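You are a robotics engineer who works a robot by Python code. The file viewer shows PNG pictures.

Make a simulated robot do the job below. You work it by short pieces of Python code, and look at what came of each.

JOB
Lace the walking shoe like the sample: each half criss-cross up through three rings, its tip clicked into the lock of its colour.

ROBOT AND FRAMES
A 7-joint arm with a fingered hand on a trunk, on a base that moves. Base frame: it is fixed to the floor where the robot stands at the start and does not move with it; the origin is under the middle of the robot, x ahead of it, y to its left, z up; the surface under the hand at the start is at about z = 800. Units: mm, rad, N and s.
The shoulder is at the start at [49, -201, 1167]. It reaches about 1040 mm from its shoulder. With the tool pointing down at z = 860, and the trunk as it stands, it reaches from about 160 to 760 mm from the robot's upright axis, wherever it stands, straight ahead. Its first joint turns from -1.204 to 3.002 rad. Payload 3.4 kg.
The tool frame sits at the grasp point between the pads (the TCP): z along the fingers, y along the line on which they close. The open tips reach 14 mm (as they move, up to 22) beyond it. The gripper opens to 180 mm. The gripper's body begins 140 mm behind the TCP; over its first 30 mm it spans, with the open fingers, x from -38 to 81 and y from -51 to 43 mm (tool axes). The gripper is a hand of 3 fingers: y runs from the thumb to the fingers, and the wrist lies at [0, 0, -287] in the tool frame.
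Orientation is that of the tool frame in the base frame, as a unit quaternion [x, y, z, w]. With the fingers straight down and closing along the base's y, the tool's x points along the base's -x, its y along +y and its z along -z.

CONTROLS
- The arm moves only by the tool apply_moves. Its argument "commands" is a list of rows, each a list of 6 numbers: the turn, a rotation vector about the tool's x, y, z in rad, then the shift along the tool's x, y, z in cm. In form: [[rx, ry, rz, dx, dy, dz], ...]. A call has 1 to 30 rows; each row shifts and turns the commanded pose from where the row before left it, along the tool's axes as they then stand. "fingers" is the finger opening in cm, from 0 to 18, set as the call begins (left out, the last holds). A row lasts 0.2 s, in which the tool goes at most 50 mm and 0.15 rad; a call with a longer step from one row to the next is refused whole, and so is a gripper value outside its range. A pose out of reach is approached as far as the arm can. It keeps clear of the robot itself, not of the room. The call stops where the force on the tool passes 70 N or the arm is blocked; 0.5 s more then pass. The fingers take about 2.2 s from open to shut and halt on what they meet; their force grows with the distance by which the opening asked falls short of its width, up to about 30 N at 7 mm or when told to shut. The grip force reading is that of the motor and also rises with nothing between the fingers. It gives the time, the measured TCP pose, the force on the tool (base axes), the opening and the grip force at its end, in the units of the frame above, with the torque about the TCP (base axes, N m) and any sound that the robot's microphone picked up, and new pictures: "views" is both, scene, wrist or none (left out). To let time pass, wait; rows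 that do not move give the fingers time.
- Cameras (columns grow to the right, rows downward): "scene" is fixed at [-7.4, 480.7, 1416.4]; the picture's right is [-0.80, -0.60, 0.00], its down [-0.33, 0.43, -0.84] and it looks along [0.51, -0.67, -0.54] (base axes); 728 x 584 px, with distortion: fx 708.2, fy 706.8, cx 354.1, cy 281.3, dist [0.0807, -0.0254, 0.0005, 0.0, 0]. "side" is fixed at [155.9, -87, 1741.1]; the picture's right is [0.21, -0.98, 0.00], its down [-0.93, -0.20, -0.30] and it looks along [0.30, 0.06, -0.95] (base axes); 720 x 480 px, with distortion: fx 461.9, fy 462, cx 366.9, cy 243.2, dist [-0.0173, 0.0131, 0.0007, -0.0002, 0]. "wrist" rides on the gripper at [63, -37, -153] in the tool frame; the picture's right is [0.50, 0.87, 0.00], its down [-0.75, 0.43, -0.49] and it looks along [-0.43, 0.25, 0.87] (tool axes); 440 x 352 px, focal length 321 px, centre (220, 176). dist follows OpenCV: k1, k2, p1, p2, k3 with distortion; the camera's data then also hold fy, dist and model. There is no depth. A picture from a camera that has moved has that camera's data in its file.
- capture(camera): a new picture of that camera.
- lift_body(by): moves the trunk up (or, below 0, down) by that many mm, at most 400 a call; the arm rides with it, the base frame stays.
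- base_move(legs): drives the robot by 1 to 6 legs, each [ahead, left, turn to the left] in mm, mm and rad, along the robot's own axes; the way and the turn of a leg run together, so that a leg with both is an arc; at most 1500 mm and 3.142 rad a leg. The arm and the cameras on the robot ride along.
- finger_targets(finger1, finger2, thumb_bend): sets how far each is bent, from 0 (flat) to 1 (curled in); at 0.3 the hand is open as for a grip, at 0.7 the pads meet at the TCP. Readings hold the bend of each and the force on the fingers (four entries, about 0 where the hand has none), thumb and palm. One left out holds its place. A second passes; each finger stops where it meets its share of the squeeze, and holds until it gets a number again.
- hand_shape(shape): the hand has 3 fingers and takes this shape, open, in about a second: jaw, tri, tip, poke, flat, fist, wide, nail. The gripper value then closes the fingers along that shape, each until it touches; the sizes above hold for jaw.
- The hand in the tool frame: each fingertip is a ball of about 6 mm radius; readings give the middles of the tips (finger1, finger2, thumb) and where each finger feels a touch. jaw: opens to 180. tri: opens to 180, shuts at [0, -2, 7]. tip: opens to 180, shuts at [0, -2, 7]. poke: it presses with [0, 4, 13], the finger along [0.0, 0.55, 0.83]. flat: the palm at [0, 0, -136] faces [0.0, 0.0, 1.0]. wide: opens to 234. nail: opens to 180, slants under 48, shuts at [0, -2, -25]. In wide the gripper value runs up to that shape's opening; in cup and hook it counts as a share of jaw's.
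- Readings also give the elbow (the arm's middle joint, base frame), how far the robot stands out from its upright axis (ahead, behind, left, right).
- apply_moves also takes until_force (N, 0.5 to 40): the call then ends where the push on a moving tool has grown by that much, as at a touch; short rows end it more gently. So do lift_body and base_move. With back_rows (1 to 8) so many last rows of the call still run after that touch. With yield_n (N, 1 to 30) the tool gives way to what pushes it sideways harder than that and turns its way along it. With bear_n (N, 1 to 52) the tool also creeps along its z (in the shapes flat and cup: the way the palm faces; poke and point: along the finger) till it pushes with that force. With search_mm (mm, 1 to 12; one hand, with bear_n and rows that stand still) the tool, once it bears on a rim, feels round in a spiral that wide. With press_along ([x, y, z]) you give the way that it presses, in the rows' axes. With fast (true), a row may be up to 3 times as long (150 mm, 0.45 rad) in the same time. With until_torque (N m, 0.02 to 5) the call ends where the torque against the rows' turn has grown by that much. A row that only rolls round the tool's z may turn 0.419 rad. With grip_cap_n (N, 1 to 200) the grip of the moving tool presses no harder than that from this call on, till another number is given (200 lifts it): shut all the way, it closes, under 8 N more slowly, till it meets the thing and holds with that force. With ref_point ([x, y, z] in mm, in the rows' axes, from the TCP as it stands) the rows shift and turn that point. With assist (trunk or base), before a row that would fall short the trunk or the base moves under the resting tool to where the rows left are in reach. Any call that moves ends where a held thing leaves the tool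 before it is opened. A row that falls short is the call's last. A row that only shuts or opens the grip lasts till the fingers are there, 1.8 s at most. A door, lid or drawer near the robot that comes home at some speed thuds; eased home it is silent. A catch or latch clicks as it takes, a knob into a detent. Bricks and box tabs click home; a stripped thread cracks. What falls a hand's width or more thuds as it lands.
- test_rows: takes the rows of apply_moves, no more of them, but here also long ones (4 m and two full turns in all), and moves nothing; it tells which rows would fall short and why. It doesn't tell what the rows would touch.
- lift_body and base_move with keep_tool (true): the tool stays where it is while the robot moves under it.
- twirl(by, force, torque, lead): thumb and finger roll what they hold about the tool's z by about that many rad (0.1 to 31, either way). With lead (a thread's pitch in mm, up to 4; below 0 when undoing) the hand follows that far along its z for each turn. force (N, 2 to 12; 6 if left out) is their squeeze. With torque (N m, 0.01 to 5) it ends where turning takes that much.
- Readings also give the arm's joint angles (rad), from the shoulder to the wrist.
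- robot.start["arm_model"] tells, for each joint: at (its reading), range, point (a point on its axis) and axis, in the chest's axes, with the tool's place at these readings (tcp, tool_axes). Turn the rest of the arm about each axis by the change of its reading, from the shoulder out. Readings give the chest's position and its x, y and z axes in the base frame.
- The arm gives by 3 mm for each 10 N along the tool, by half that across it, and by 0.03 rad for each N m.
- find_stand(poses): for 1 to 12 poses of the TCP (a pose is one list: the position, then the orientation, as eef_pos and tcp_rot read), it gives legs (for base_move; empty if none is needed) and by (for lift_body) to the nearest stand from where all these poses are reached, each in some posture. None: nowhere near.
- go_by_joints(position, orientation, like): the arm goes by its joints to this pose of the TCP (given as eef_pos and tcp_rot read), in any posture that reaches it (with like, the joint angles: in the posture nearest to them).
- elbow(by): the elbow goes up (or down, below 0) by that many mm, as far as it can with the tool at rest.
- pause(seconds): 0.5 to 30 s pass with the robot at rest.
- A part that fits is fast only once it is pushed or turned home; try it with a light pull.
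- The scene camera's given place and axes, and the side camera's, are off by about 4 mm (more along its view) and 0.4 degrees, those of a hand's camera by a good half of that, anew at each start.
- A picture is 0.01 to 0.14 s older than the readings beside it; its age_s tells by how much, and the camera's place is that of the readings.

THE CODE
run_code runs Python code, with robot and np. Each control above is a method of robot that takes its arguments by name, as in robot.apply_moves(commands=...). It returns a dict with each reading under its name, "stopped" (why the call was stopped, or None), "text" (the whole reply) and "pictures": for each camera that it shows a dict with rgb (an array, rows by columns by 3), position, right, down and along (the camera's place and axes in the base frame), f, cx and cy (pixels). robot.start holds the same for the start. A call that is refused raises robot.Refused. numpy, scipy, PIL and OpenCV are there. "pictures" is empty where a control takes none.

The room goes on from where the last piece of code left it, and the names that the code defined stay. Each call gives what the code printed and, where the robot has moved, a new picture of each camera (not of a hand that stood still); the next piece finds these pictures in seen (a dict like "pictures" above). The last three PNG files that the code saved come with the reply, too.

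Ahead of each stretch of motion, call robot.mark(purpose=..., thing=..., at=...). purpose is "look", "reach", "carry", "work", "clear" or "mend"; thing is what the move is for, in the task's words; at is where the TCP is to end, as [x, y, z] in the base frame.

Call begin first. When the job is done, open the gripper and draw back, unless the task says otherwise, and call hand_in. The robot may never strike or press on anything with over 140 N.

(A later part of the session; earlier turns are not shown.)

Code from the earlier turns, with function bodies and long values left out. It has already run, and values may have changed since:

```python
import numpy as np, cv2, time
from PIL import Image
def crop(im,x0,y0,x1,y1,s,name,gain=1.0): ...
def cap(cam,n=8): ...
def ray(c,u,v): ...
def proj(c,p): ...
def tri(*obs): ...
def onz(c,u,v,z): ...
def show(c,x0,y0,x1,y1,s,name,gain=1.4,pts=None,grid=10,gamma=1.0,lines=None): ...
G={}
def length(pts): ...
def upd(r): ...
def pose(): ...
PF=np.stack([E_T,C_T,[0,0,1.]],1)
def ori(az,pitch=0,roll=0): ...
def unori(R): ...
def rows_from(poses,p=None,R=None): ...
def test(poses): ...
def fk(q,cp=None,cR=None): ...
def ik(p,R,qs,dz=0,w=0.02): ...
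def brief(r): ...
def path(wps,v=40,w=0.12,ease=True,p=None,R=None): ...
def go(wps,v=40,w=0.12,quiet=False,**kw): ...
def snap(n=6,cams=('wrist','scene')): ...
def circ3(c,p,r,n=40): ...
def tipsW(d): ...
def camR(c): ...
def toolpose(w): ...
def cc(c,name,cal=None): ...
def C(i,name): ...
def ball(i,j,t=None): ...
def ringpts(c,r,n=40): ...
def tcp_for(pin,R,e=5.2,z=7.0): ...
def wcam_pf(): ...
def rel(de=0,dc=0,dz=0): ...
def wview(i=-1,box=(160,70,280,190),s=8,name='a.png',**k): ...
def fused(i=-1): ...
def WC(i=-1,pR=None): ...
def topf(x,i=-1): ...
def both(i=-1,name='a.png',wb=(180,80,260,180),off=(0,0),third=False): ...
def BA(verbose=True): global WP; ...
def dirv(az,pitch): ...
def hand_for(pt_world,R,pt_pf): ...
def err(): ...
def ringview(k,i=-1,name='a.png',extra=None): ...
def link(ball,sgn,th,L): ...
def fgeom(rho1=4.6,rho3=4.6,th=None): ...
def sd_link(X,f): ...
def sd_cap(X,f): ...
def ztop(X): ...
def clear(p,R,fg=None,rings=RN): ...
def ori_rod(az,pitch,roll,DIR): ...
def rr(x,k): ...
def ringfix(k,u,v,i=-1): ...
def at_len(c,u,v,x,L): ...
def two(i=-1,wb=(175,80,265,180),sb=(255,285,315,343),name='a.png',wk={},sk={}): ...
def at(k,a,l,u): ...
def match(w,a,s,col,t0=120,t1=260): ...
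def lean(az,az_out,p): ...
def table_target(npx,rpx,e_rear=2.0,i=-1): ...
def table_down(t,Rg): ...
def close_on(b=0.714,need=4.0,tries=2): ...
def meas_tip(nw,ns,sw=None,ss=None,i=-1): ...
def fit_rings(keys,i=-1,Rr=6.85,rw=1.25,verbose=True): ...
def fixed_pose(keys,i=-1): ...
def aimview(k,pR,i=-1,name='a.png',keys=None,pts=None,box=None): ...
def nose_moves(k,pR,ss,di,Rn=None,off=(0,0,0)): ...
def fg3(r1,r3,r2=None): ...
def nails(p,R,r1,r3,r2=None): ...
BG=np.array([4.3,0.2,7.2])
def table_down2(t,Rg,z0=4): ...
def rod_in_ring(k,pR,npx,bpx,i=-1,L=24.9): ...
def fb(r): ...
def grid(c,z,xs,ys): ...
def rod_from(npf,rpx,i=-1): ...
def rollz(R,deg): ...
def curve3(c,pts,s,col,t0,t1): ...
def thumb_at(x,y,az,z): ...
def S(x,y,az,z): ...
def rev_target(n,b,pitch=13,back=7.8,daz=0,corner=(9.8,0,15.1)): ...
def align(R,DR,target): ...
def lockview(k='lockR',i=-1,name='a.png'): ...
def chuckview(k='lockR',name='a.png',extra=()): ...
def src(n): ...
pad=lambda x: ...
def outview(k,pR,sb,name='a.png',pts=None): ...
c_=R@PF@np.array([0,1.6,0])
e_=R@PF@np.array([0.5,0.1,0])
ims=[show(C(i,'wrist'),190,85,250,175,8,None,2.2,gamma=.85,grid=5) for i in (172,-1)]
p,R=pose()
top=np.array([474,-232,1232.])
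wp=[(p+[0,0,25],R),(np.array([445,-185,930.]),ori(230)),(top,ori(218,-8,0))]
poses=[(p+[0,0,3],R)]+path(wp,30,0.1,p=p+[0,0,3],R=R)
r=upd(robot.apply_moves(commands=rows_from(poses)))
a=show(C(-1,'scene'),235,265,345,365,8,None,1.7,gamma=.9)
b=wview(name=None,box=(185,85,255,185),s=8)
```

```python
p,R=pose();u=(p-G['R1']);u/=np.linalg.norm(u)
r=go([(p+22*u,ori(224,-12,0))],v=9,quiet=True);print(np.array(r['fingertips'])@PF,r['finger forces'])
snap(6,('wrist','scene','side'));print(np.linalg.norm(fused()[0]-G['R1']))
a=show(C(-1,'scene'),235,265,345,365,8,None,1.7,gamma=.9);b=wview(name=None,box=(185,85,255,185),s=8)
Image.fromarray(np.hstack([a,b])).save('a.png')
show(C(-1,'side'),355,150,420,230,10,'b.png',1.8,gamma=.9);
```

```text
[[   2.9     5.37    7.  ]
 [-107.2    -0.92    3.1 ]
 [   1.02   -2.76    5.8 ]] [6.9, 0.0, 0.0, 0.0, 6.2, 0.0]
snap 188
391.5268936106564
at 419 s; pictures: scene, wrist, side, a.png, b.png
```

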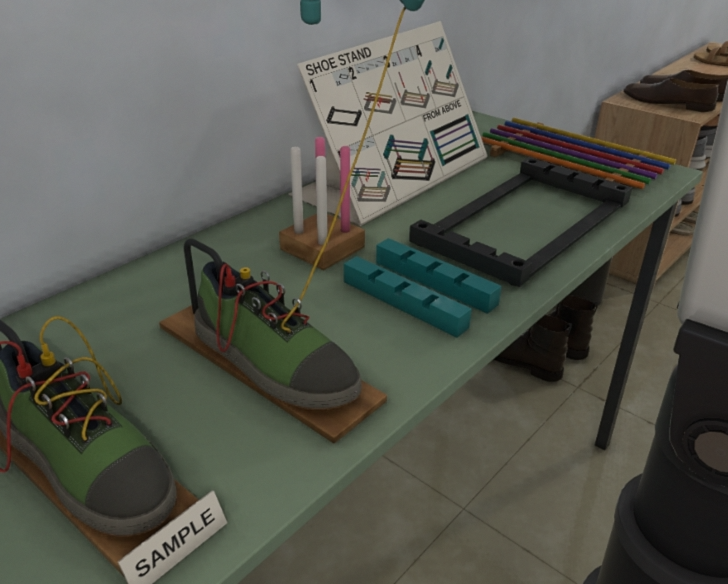

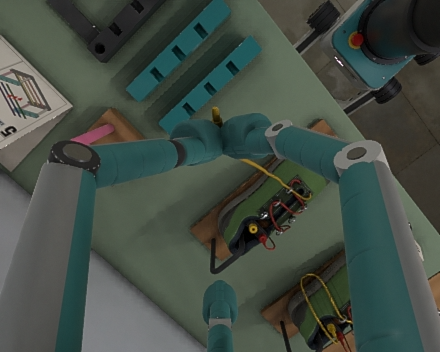

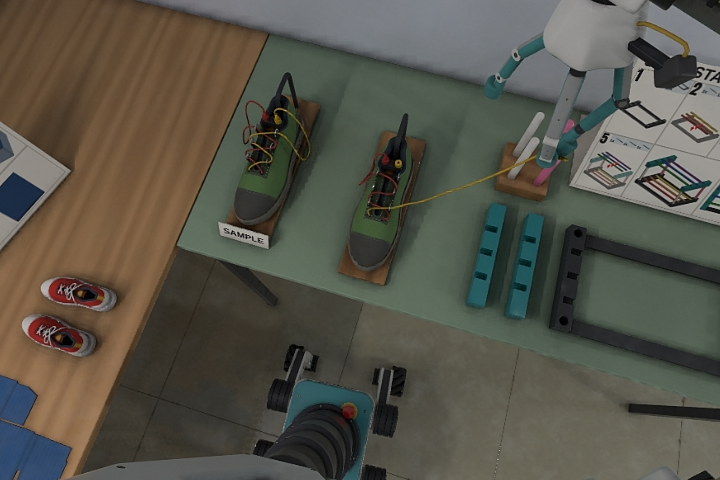

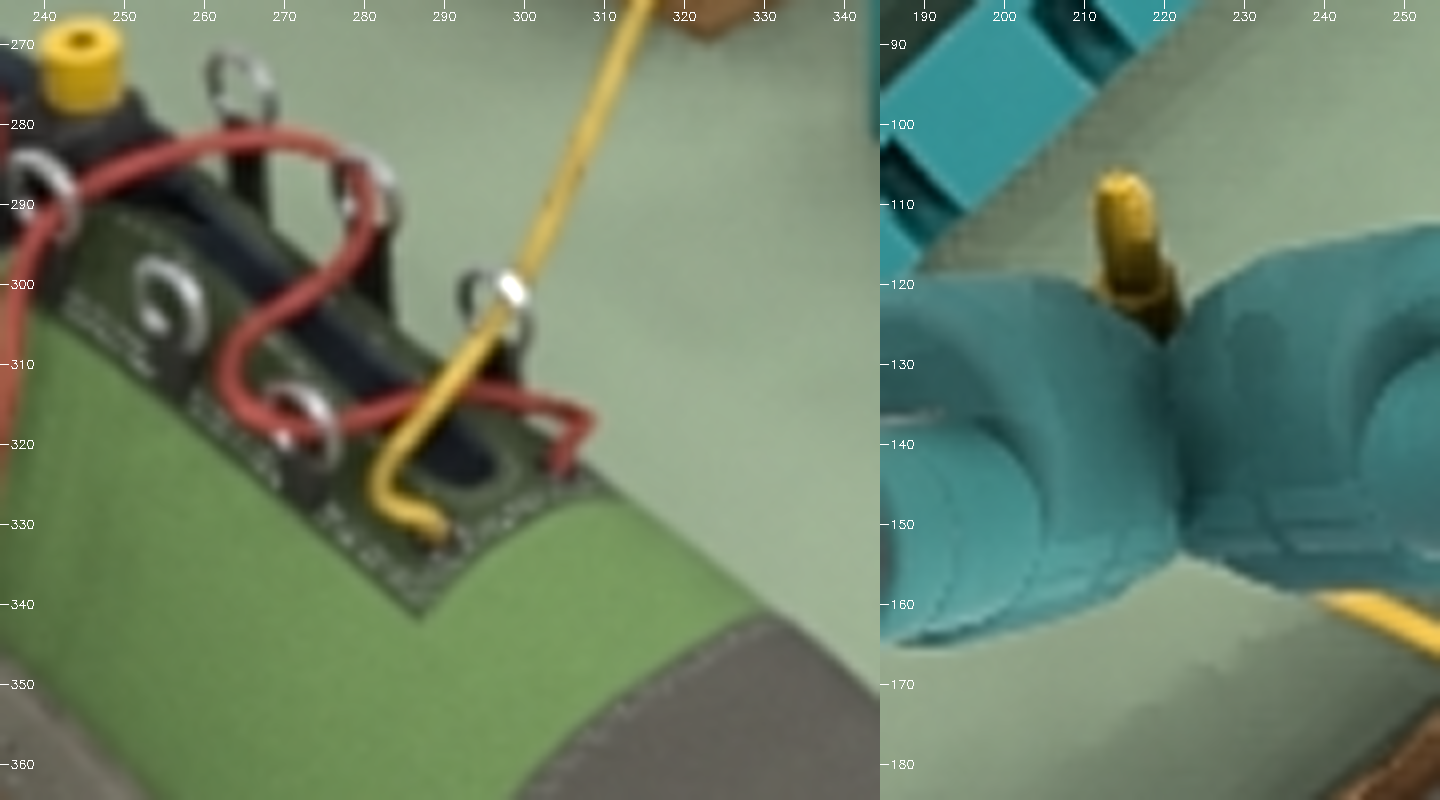

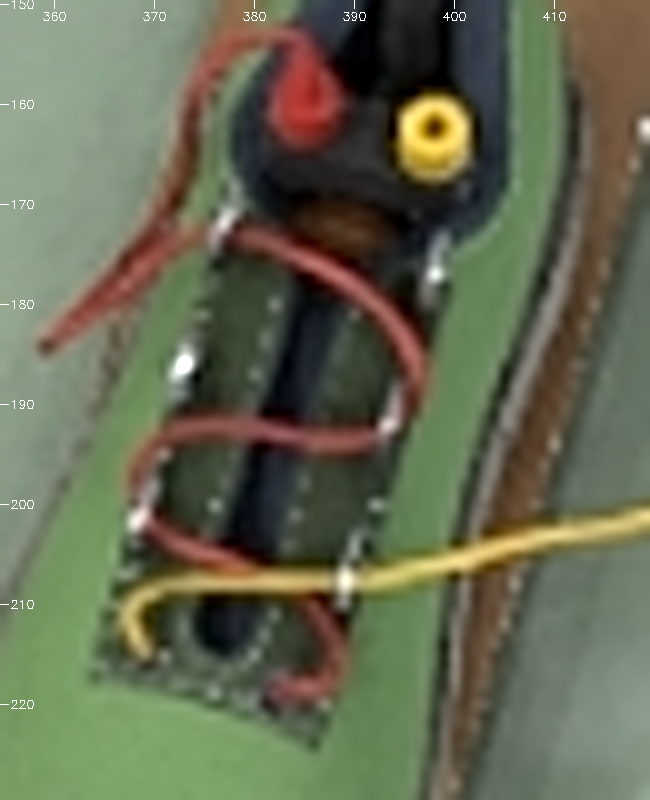

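```python
wp=[(np.array([488,-222,1140.]),ori(186,-4,0)),(np.array([506,-175,1040.]),ori(125,6,-3)),(np.array([511,-104,982.]),ori(78,16,-6))]
poses=path(wp,26,0.13);print(len(poses));test(poses)
robot.mark(purpose='carry',thing='yellow tip to the second left ring',at=[519.,-46.,926.])
r=upd(robot.apply_moves(commands=rows_from(poses)));brief(r);print(np.array(r['fingertips'])@PF)
snap(8,('wrist','scene','side'))
both()
show(C(-1,'scene'),235,195,405,365,5,'b.png',1.7,gamma=0.9);
```

```text
21
every row is in reach
fingertips at the last pose, as now bent (base frame): [[517.0, -104.0, 976.0], [490.0, -205.0, 1009.0], [509.0, -103.0, 976.0]]
t 424.0 stop None pos [ 511.4 -103.7  983. ] ori [78.25 16.1  -6.28] F [0.2, -0.2, -1.3] w 0.0 bend [0.7, 0.23, 0.71] ff [7.1, 0.0, 0.0, 0.0, 6.6, 0.0]
   tips [[5.2, 3.2, 7.0], [-93.3, 52.8, 3.1], [-0.5, -2.9, 5.8]] q [ 1.72  0.42 -2.06  1.98  1.46 -1.42  2.26]
    touch: [[4.8, 0.2, 12.6], -, [2.6, -3.5, 12.5]] | joints allow a turn about the tool's z of: [0.698, -5.236]
[[   2.9     5.37    7.  ]
 [-107.2    -0.92    3.1 ]
 [   1.02   -2.76    5.8 ]]
snap 189
at 426 s; pictures: scene, wrist, side, a.png, b.png
```

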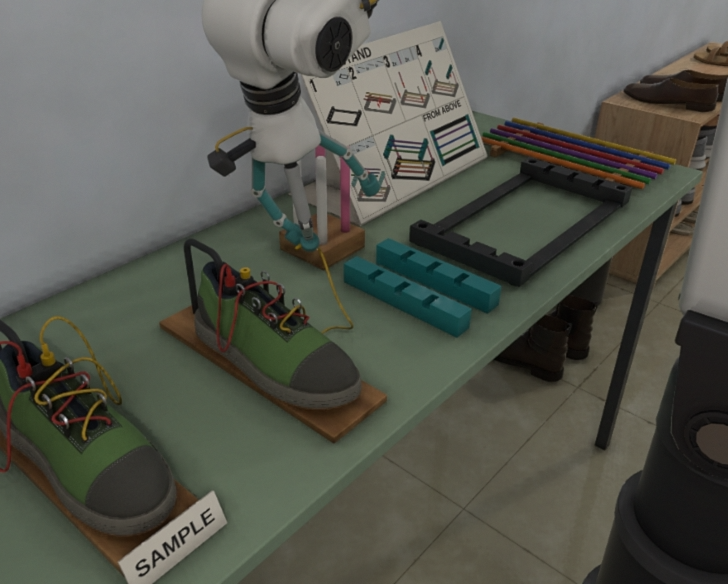

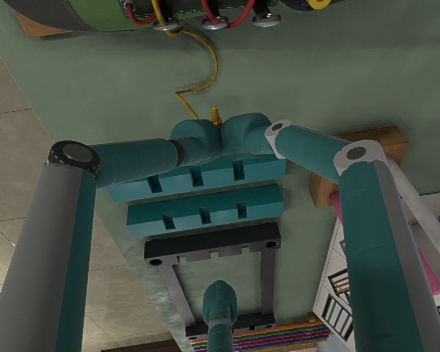

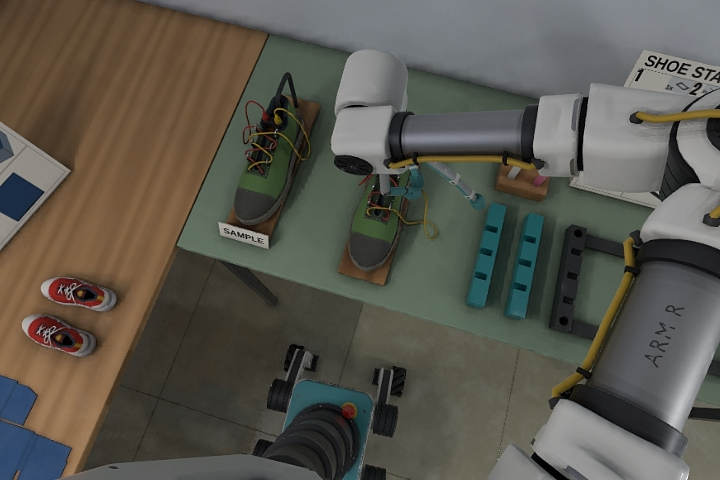

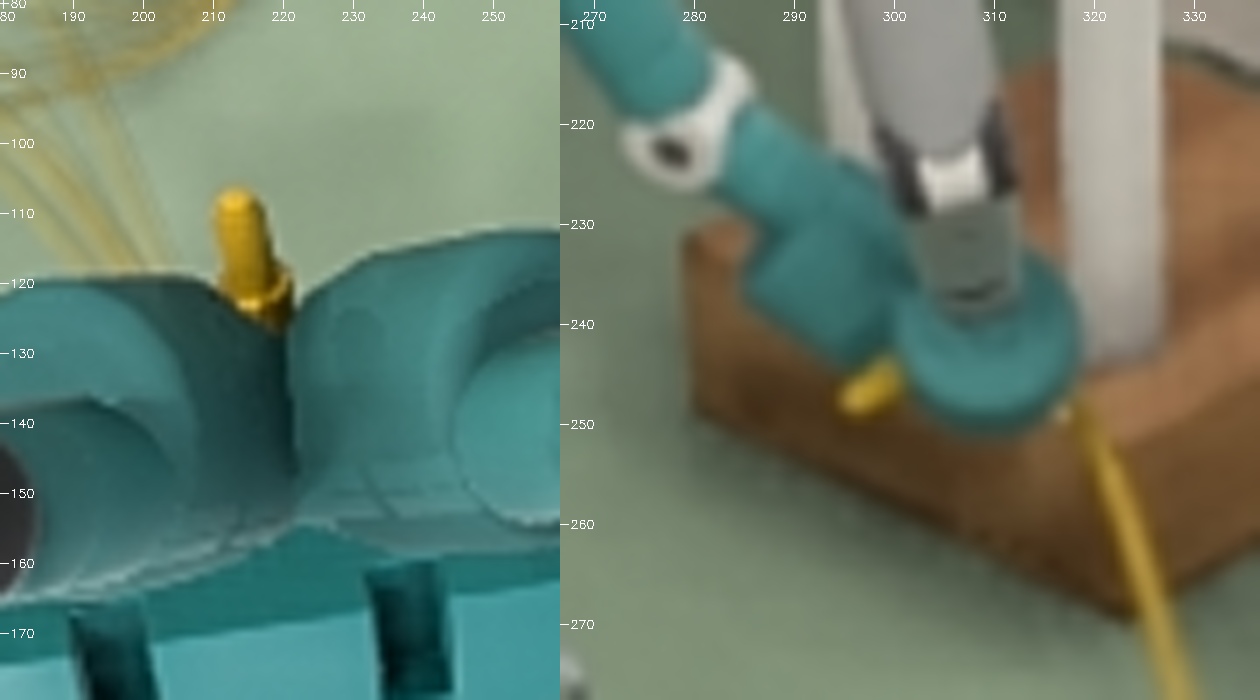

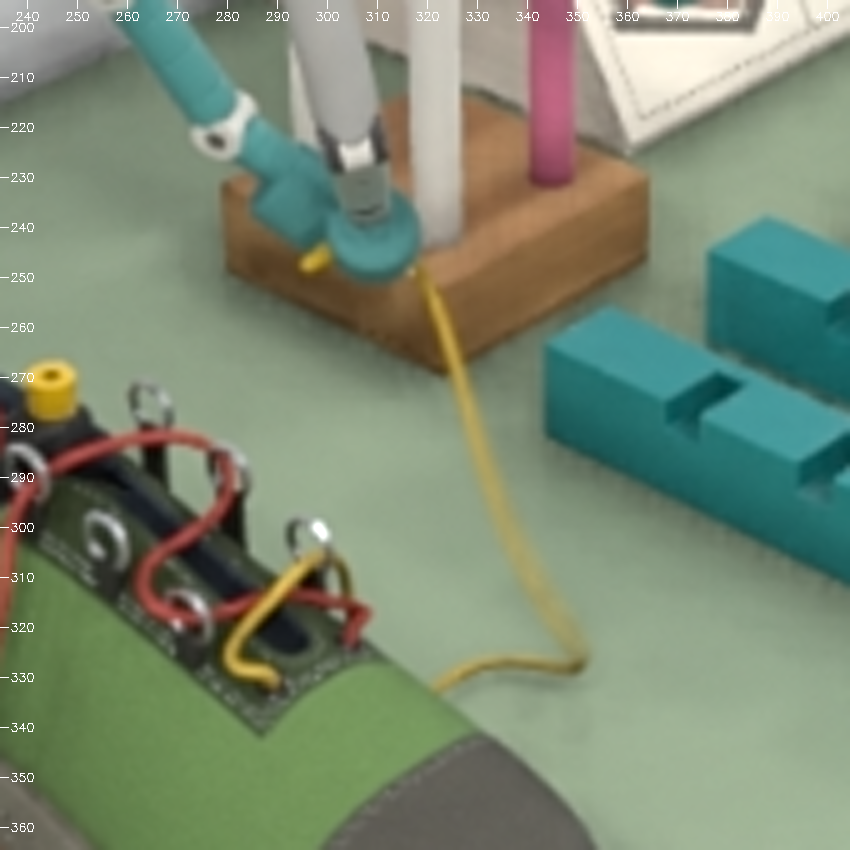

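```python
snap(8,('wrist','scene','side'))
NOSE=meas_tip((213.0,106.3),(294.6,248.7),(216.2,120.7),(300.0,245.0))
REAR=np.array([2.8,0.9,14.0]);DIR=(NOSE-REAR)/np.linalg.norm(NOSE-REAR);print(DIR,np.degrees(np.arcsin(-DIR[2])),np.degrees(np.arctan2(DIR[1],DIR[0])),np.linalg.norm(NOSE-REAR))
k='L2'
for azr in (74,80,86):
  for pitr in (-5,):
    for ro in (-8,-14):
        Ri=ori_rod(azr,pitr,ro,DIR);di=dirv(azr,pitr);out=[]
        for s_ in (-7,11,13):
            p_,R_=hand_for(G[k]+s_*di,Ri,NOSE);c_=clear(p_,R_,fg=fg3(6,3.4,107),rings=['L1','L2','L3','R1','R2','R3']);out.append([v[0] for v in c_.values()])
        print(azr,pitr,ro,np.round(unori(Ri)),out,[np.round(x).tolist() for x in nails(p_,R_,6,3.4)])
a=show(C(-1,'side'),360,170,450,250,9,None,1.8,gamma=.9);b=show(WC(),140,0,280,130,720/130,None,1.8,gamma=.9)
h=min(len(a),len(b));Image.fromarray(np.hstack([a[:h],b[:h]])).save('a.png')
```

```text
snap 190
nose [24.55 -2.94  5.72] [0.3, 0.3]
step [15.49 -1.49  7.71] [0.3, 0.3] 9.386464476144388 [ 0.96 -0.15 -0.21]
[ 0.92 -0.16 -0.35] 20.560170124138423 -10.000876341690109 23.58795609160381
74 -5 -8 [62. 14. -7.] [[15.0, 13.6, 17.3, 14.3, 5.3, 15.7, 8.5], [13.0, 0.5, 5.6, 30.4, 22.8, 28.8, 9.6], [13.2, -0.9, 4.9, 32.3, 24.7, 30.4, 10.0]] [[9.0, 9.0], [12.0, 10.0]]
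74 -5 -14 [ 60.  13. -13.] [[12.5, 13.6, 19.2, 13.8, 5.4, 17.5, 9.0], [11.4, 0.4, 8.2, 30.2, 22.9, 29.6, 10.0], [11.7, -1.0, 7.5, 32.1, 24.9, 31.1, 10.6]] [[9.0, 10.0], [11.0, 10.0]]
80 -5 -8 [68. 14. -7.] [[16.2, 14.0, 15.1, 15.5, 5.3, 14.9, 8.0], [13.3, 0.9, 4.7, 30.4, 23.0, 28.8, 9.4], [13.4, -0.5, 4.3, 32.2, 25.0, 30.5, 9.9]] [[9.0, 9.0], [11.0, 10.0]]
80 -5 -14 [ 66.  13. -13.] [[13.7, 14.0, 17.2, 15.0, 5.3, 16.2, 8.4], [11.5, 0.8, 7.4, 30.0, 23.0, 29.4, 9.9], [11.7, -0.6, 6.9, 31.8, 25.0, 31.0, 10.4]] [[9.0, 9.0], [10.0, 9.0]]
86 -5 -8 [74. 14. -7.] [[17.5, 14.4, 12.9, 17.3, 5.4, 14.0, 7.4], [13.5, 1.3, 4.1, 30.5, 23.3, 28.6, 9.2], [13.5, -0.2, 4.0, 32.2, 25.3, 30.3, 9.8]] [[9.0, 8.0], [10.0, 9.0]]
86 -5 -14 [ 72.  13. -13.] [[14.9, 14.4, 15.2, 16.6, 5.4, 14.9, 7.9], [11.6, 1.2, 6.8, 30.0, 23.3, 29.0, 9.7], [11.7, -0.2, 6.6, 31.7, 25.3, 30.7, 10.3]] [[9.0, 9.0], [10.0, 9.0]]
at 426 s; pictures: a.png
```

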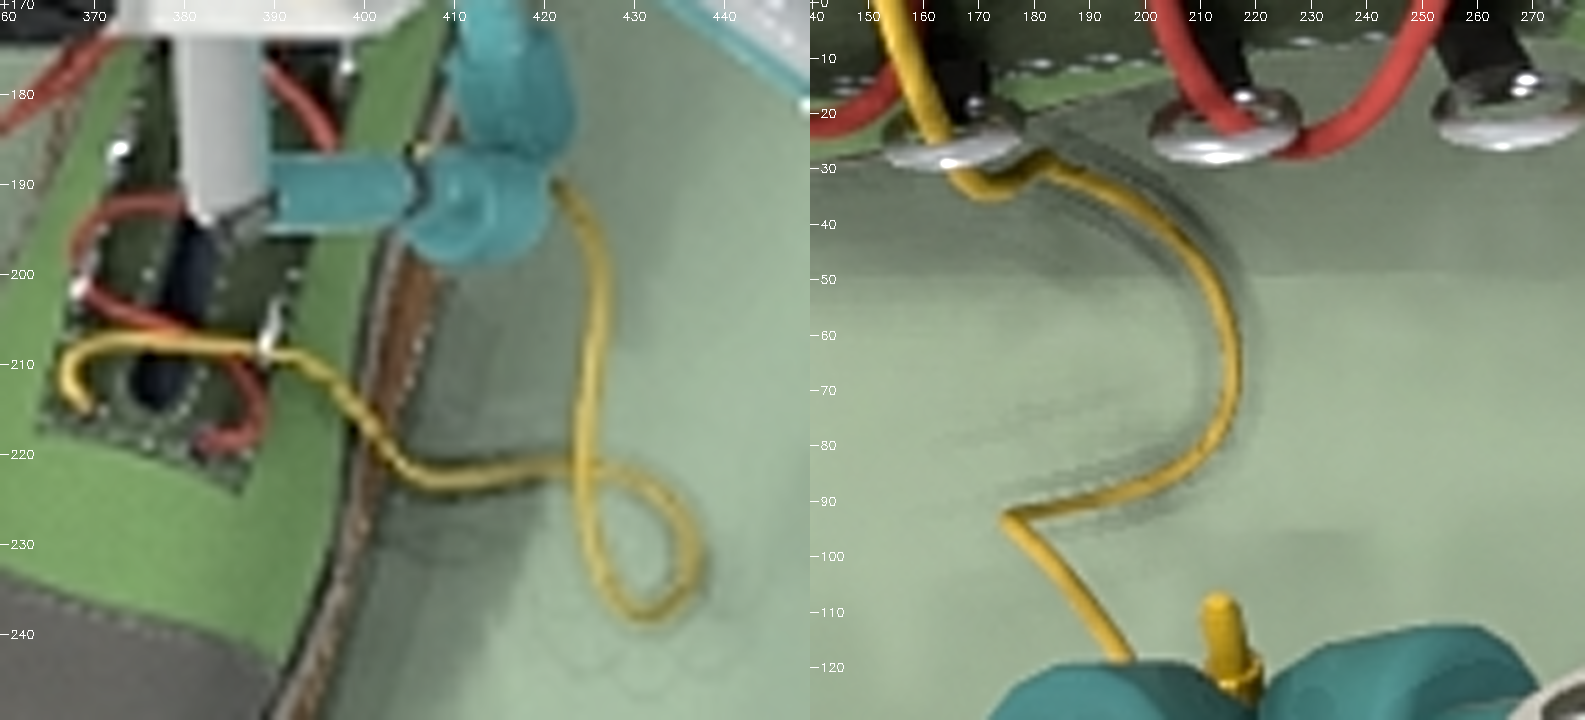

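```python
di=dirv(80,-4);Ri=ori_rod(80,-4,-12,DIR);print(unori(Ri))
E0=err()
wp=[hand_for(at(k,-8,-30,35)-E0,Ri,NOSE),hand_for(at(k,-8,-14,16)-E0,Ri,NOSE),hand_for(at(k,-7,-10,3.5)-E0,Ri,NOSE)]
poses=path(wp,14,0.1)+[hand_for(at(k,-4,-8,0.8)-E0,Ri,NOSE),hand_for(G[k]-6*di-E0,Ri,NOSE)]
for p_,R_ in poses[-6:]: print(np.round(p_),[v[0] for v in clear(p_,R_,fg=fg3(6,3.4,107),rings=['L1','L2','L3','R1','R2','R3']).values()])
test(poses)
robot.mark(purpose='carry',thing='yellow tip to the second left ring',at=[float(x) for x in poses[-1][0]])
r=upd(robot.apply_moves(commands=rows_from(poses)));brief(r)
snap(6,('wrist','scene','side'))
pR=fixed_pose(['L1','L2','L3'])
aimview(k,pR,keys=['L1','L2','L3'],box=(135,55,305,200))
a=show(C(-1,'scene'),235,260,345,350,9,None,1.8,gamma=0.9,pts=proj(C(-1,'scene'),pR[0]+pR[1]@PF@NOSE));b=show(C(-1,'side'),360,160,450,250,9,None,1.8,gamma=.9)
Image.fromarray(np.hstack([a,b])).save('b.png')
```

```text
[ 66.7   14.56 -11.52]
[509. -66. 959.] [50.7, 48.2, 52.2, 33.5, 24.2, 33.0, 45.0]
[510. -58. 949.] [38.0, 36.4, 40.3, 24.0, 14.0, 26.6, 33.4]
[511. -52. 938.] [25.5, 26.0, 28.9, 15.8, 5.8, 21.7, 21.4]
[511. -50. 932.] [19.3, 21.6, 23.5, 12.4, 3.4, 19.7, 15.1]
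[514. -49. 929.] [16.3, 17.3, 19.3, 13.7, 4.2, 17.8, 11.4]
[518. -47. 928.] [14.9, 13.5, 16.0, 16.4, 6.2, 16.7, 9.3]
every row is in reach
fingertips at the last pose, as now bent (base frame): [[524.0, -48.0, 921.0], [477.0, -142.0, 951.0], [517.0, -46.0, 921.0]]
t 427.8 stop None pos [516.8 -47.  928.4] ori [ 66.87  14.41 -11.26] F [-0.3, 0.0, 0.9] w 0.0 bend [0.7, 0.23, 0.71] ff [7.1, 0.0, 0.0, 0.0, 6.7, 0.0]
   tips [[5.2, 3.2, 7.0], [-93.3, 52.8, 3.1], [-0.5, -2.9, 5.8]] q [ 1.63  0.26 -2.09  1.85  1.4  -1.38  2.53]
    touch: [[4.5, -0.3, 11.7], -, [3.0, -2.9, 12.4]] | joints allow a turn about the tool's z of: [0.524, -5.411]
snap 191
rings seen shifted by (cam) [0.51 0.79 0.2 ] world [ 0.15 -0.81  0.49] score 149.3
nose rel ring [-1.41 -6.41 -0.28]
at 428 s; pictures: scene, wrist, side, a.png, b.png
```

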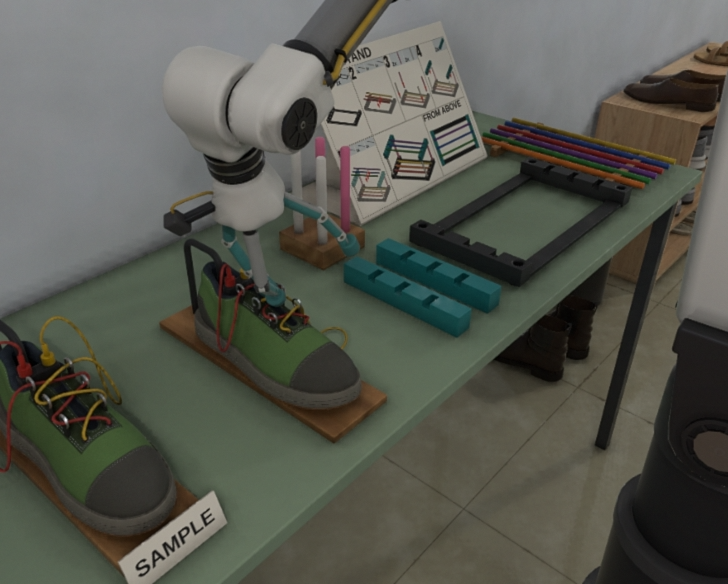

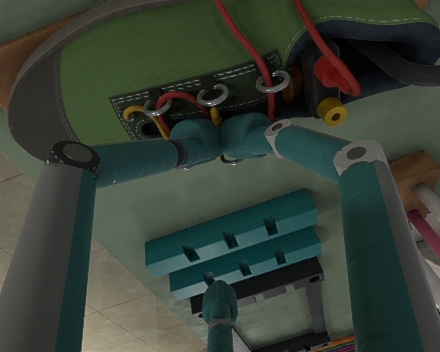

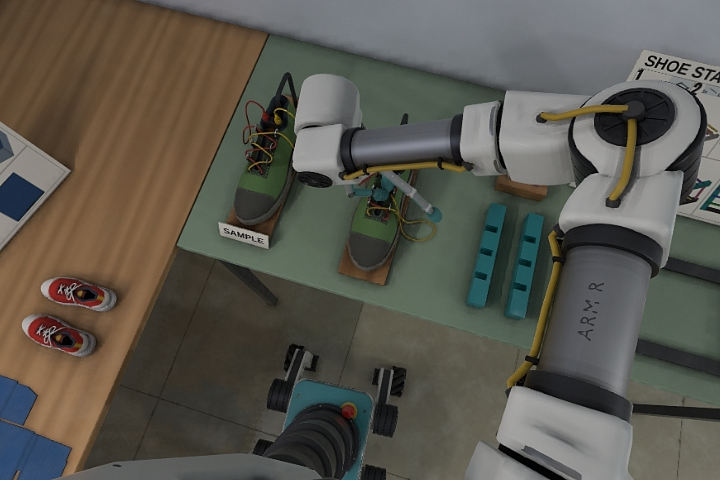

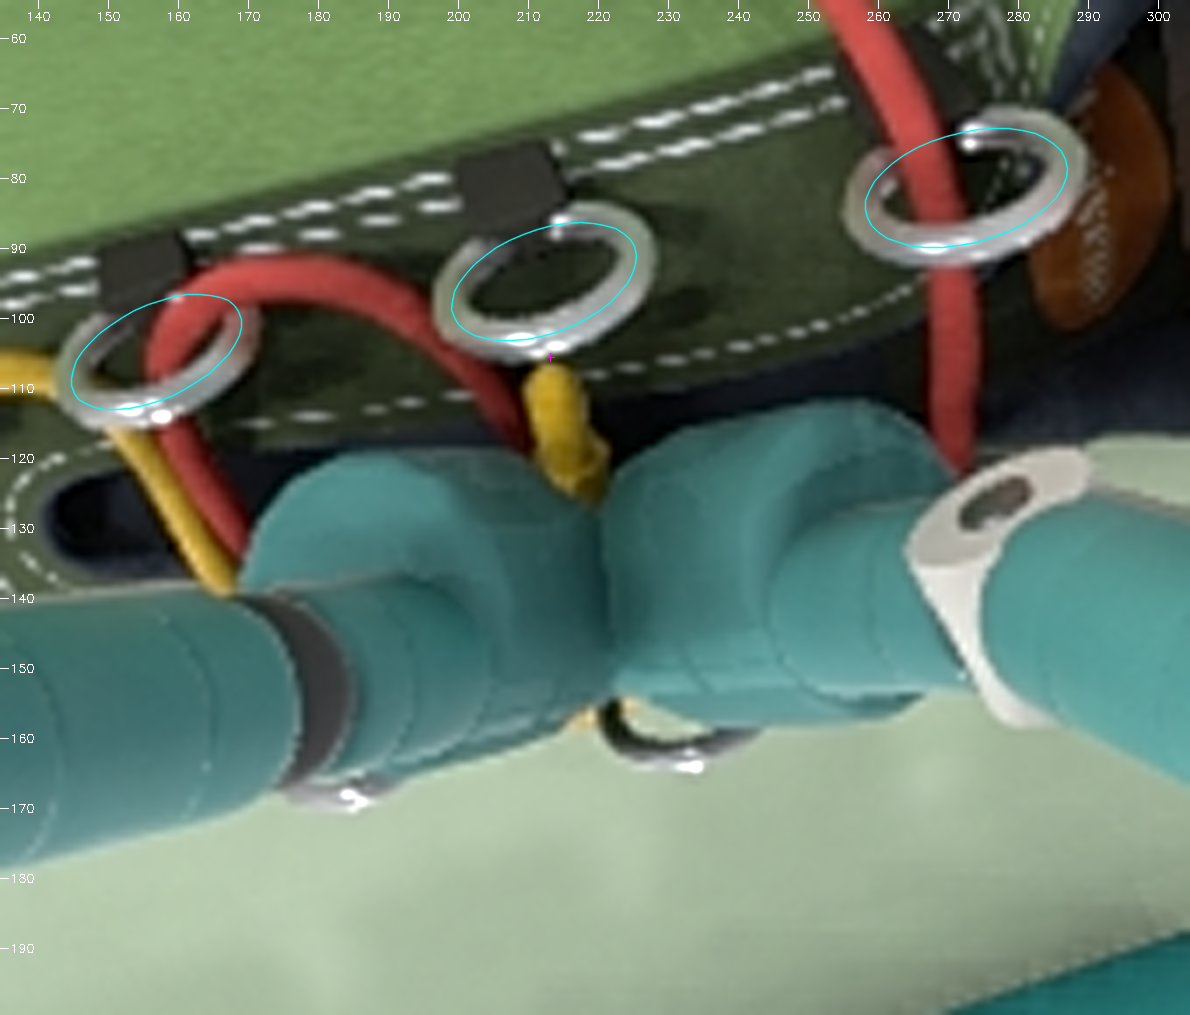

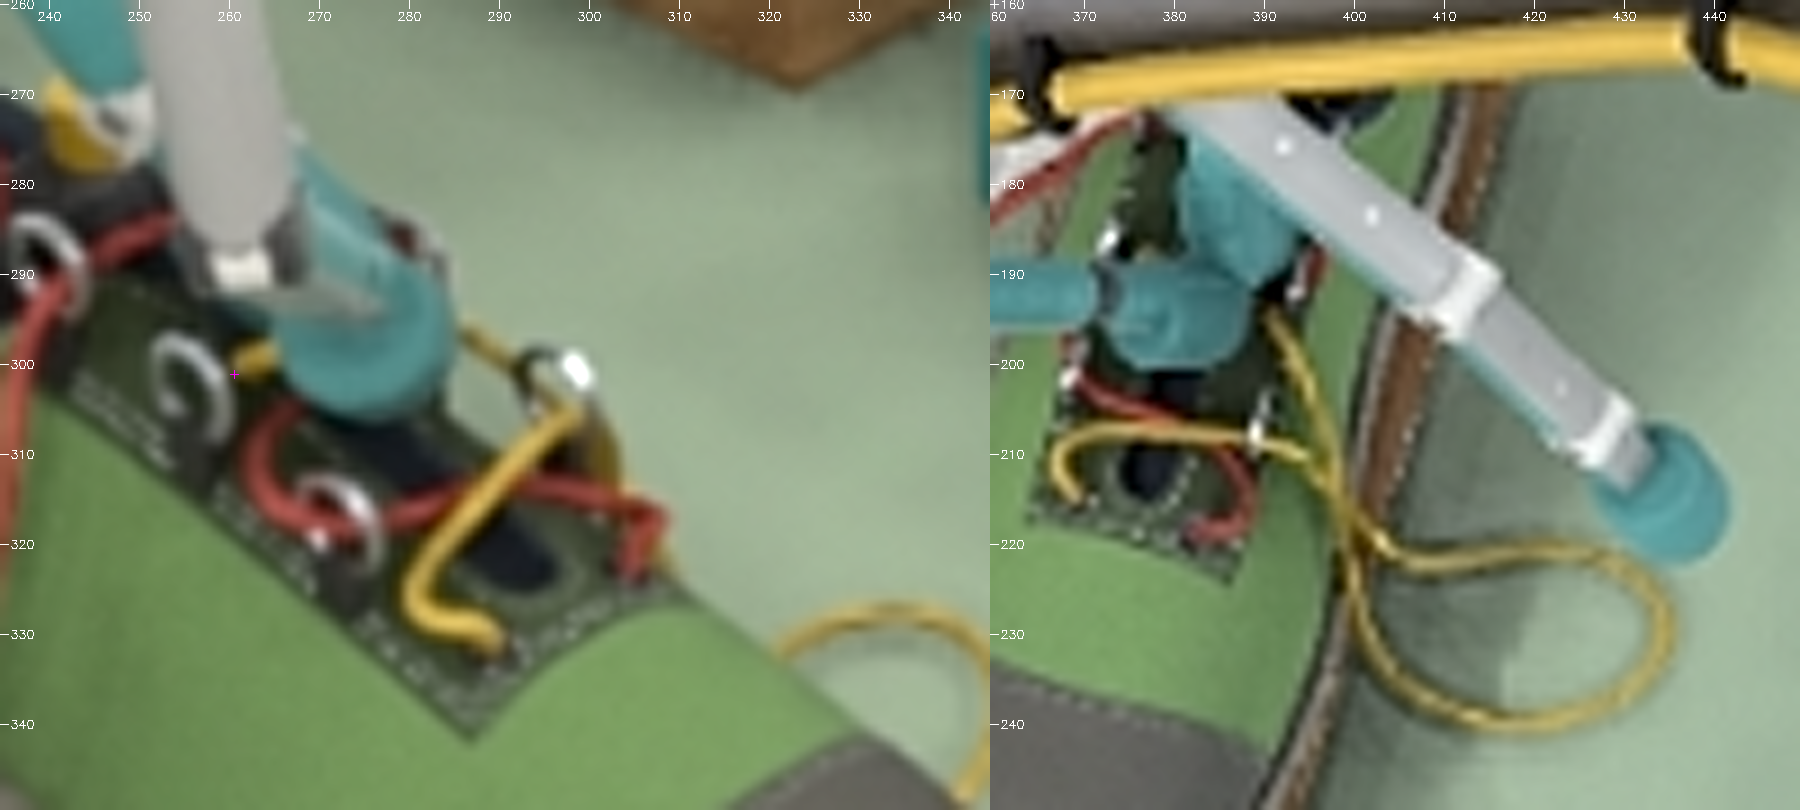

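```python
P=nose_moves(k,pR,[-4.5,-2],di,off=(0,0,-0.6))+nose_moves(k,pR,[1,4,7,9.5],di,off=(0,0,-1.0))+nose_moves(k,pR,[11.3],di,off=(0,0,-1.5))
robot.mark(purpose='work',thing='yellow tip through the second left ring',at=[float(x) for x in P[-1][0]])
r=upd(robot.apply_moves(commands=rows_from(P),until_force=2.5));brief(r)
snap(6,('wrist','scene'))
pR=fixed_pose(['L1','L2','L3'])
aimview(k,pR,keys=['L1','L2','L3'],box=(140,75,300,190))
s=C(-1,'scene');show(s,225,270,295,335,14,'b.png',1.8,gamma=0.9,pts=proj(s,pR[0]+pR[1]@PF@NOSE));
```

```text
t 429.7 stop None pos [521.2 -30.4 927.6] ori [ 66.87  14.41 -11.26] F [-0.5, -0.2, 0.2] w 0.0 bend [0.7, 0.23, 0.71] ff [7.1, 0.0, 0.0, 0.0, 6.8, 0.1]
   tips [[5.2, 3.2, 7.0], [-93.3, 52.8, 3.1], [-0.5, -2.9, 5.8]] q [ 1.62  0.22 -2.08  1.81  1.41 -1.39  2.52]
    touch: [[5.4, 0.7, 12.0], -, [3.3, -3.3, 11.4]] | joints allow a turn about the tool's z of: [0.524, -5.411]
snap 192
rings seen shifted by (cam) [ 1.07 -0.18 -0.27] world [ 1.08 -0.06  0.27] score 56.5
nose rel ring [ 1.36 11.55  0.31]
at 430 s; pictures: scene, wrist, side, a.png, b.png
```

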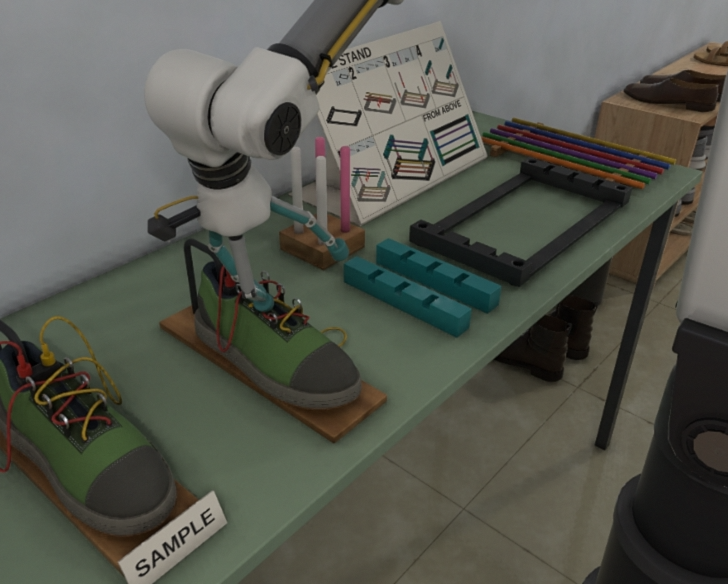

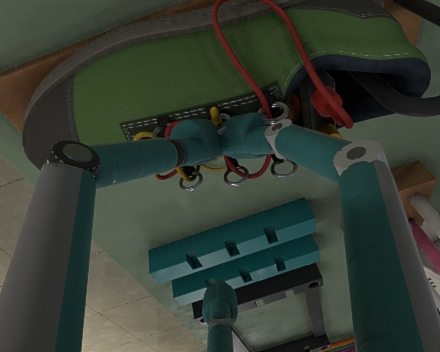

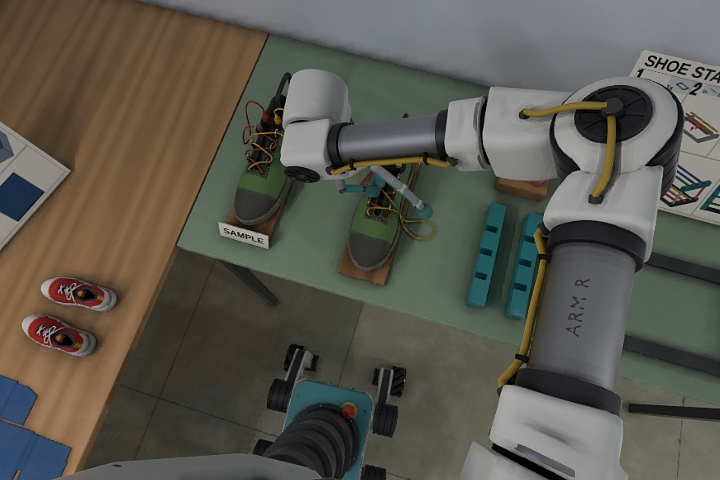

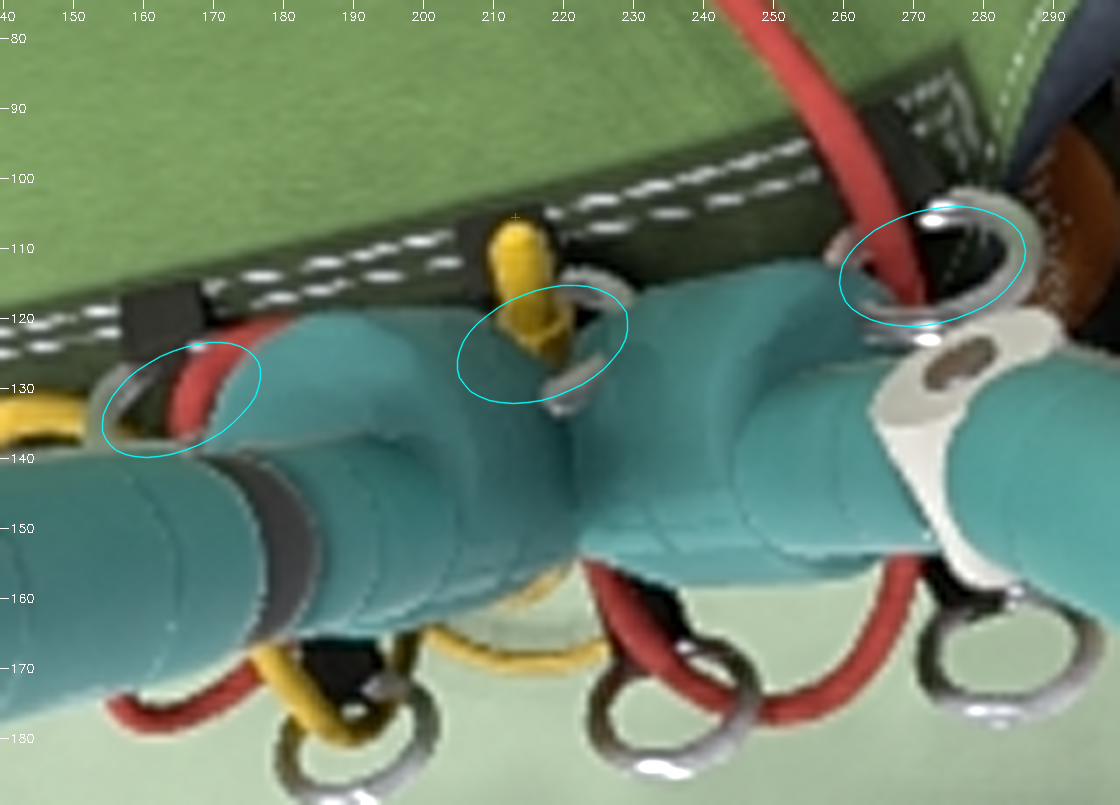

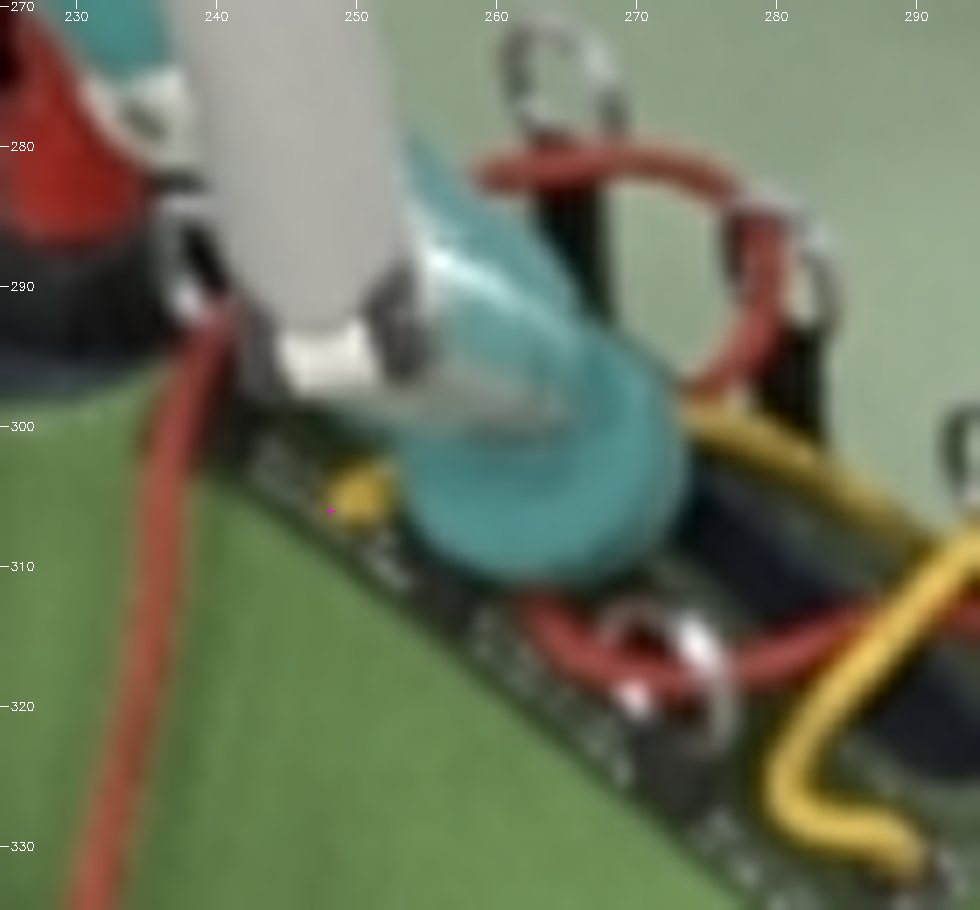

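```python
r=upd(robot.finger_targets(finger1=0.692,thumb_bend=0.692));brief(r);print(np.array(r['fingertips'])@PF)
snap(6,('wrist','scene','side'))
pR=fixed_pose(['L1','L2','L3','R1','R2','R3'])
aimview(k,pR,keys=['L1','L2','L3','R1','R2','R3'],box=(150,85,300,195))
a=show(C(-1,'scene'),230,270,300,335,12,None,1.8,gamma=0.9);b=show(C(-1,'side'),355,165,420,230,12,None,1.8,gamma=.9)
Image.fromarray(np.hstack([a,b])).save('b.png')
print('balls',rr(pR[0]+pR[1]@PF@BG,k))
```

```text
t 431.1 stop None pos [521.6 -29.9 927.6] ori [ 66.89  14.25 -11.27] F [0.3, -0.8, 0.3] w 0.0 bend [0.69, 0.23, 0.71] ff [0.0, 0.0, 0.0, 0.0, 0.0, 0.1]
   tips [[8.2, 4.0, 7.4], [-93.3, 52.8, 3.1], [-0.5, -2.9, 5.8]] q [ 1.62  0.22 -2.07  1.8   1.42 -1.39  2.52]
    mean force: [-0.87, -0.47, 0.09]
[[   5.1     7.56    7.4 ]
 [-107.2    -0.92    3.1 ]
 [   1.02   -2.76    5.8 ]]
snap 193
rings seen shifted by (cam) [ 0.64 -0.   -1.12] world [0.72 0.56 0.91] score 120.1
nose rel ring [ 1.97 11.02 -0.09]
balls [-1.35 -8.82  4.08]
at 433 s; pictures: scene, wrist, side, a.png, b.png
```

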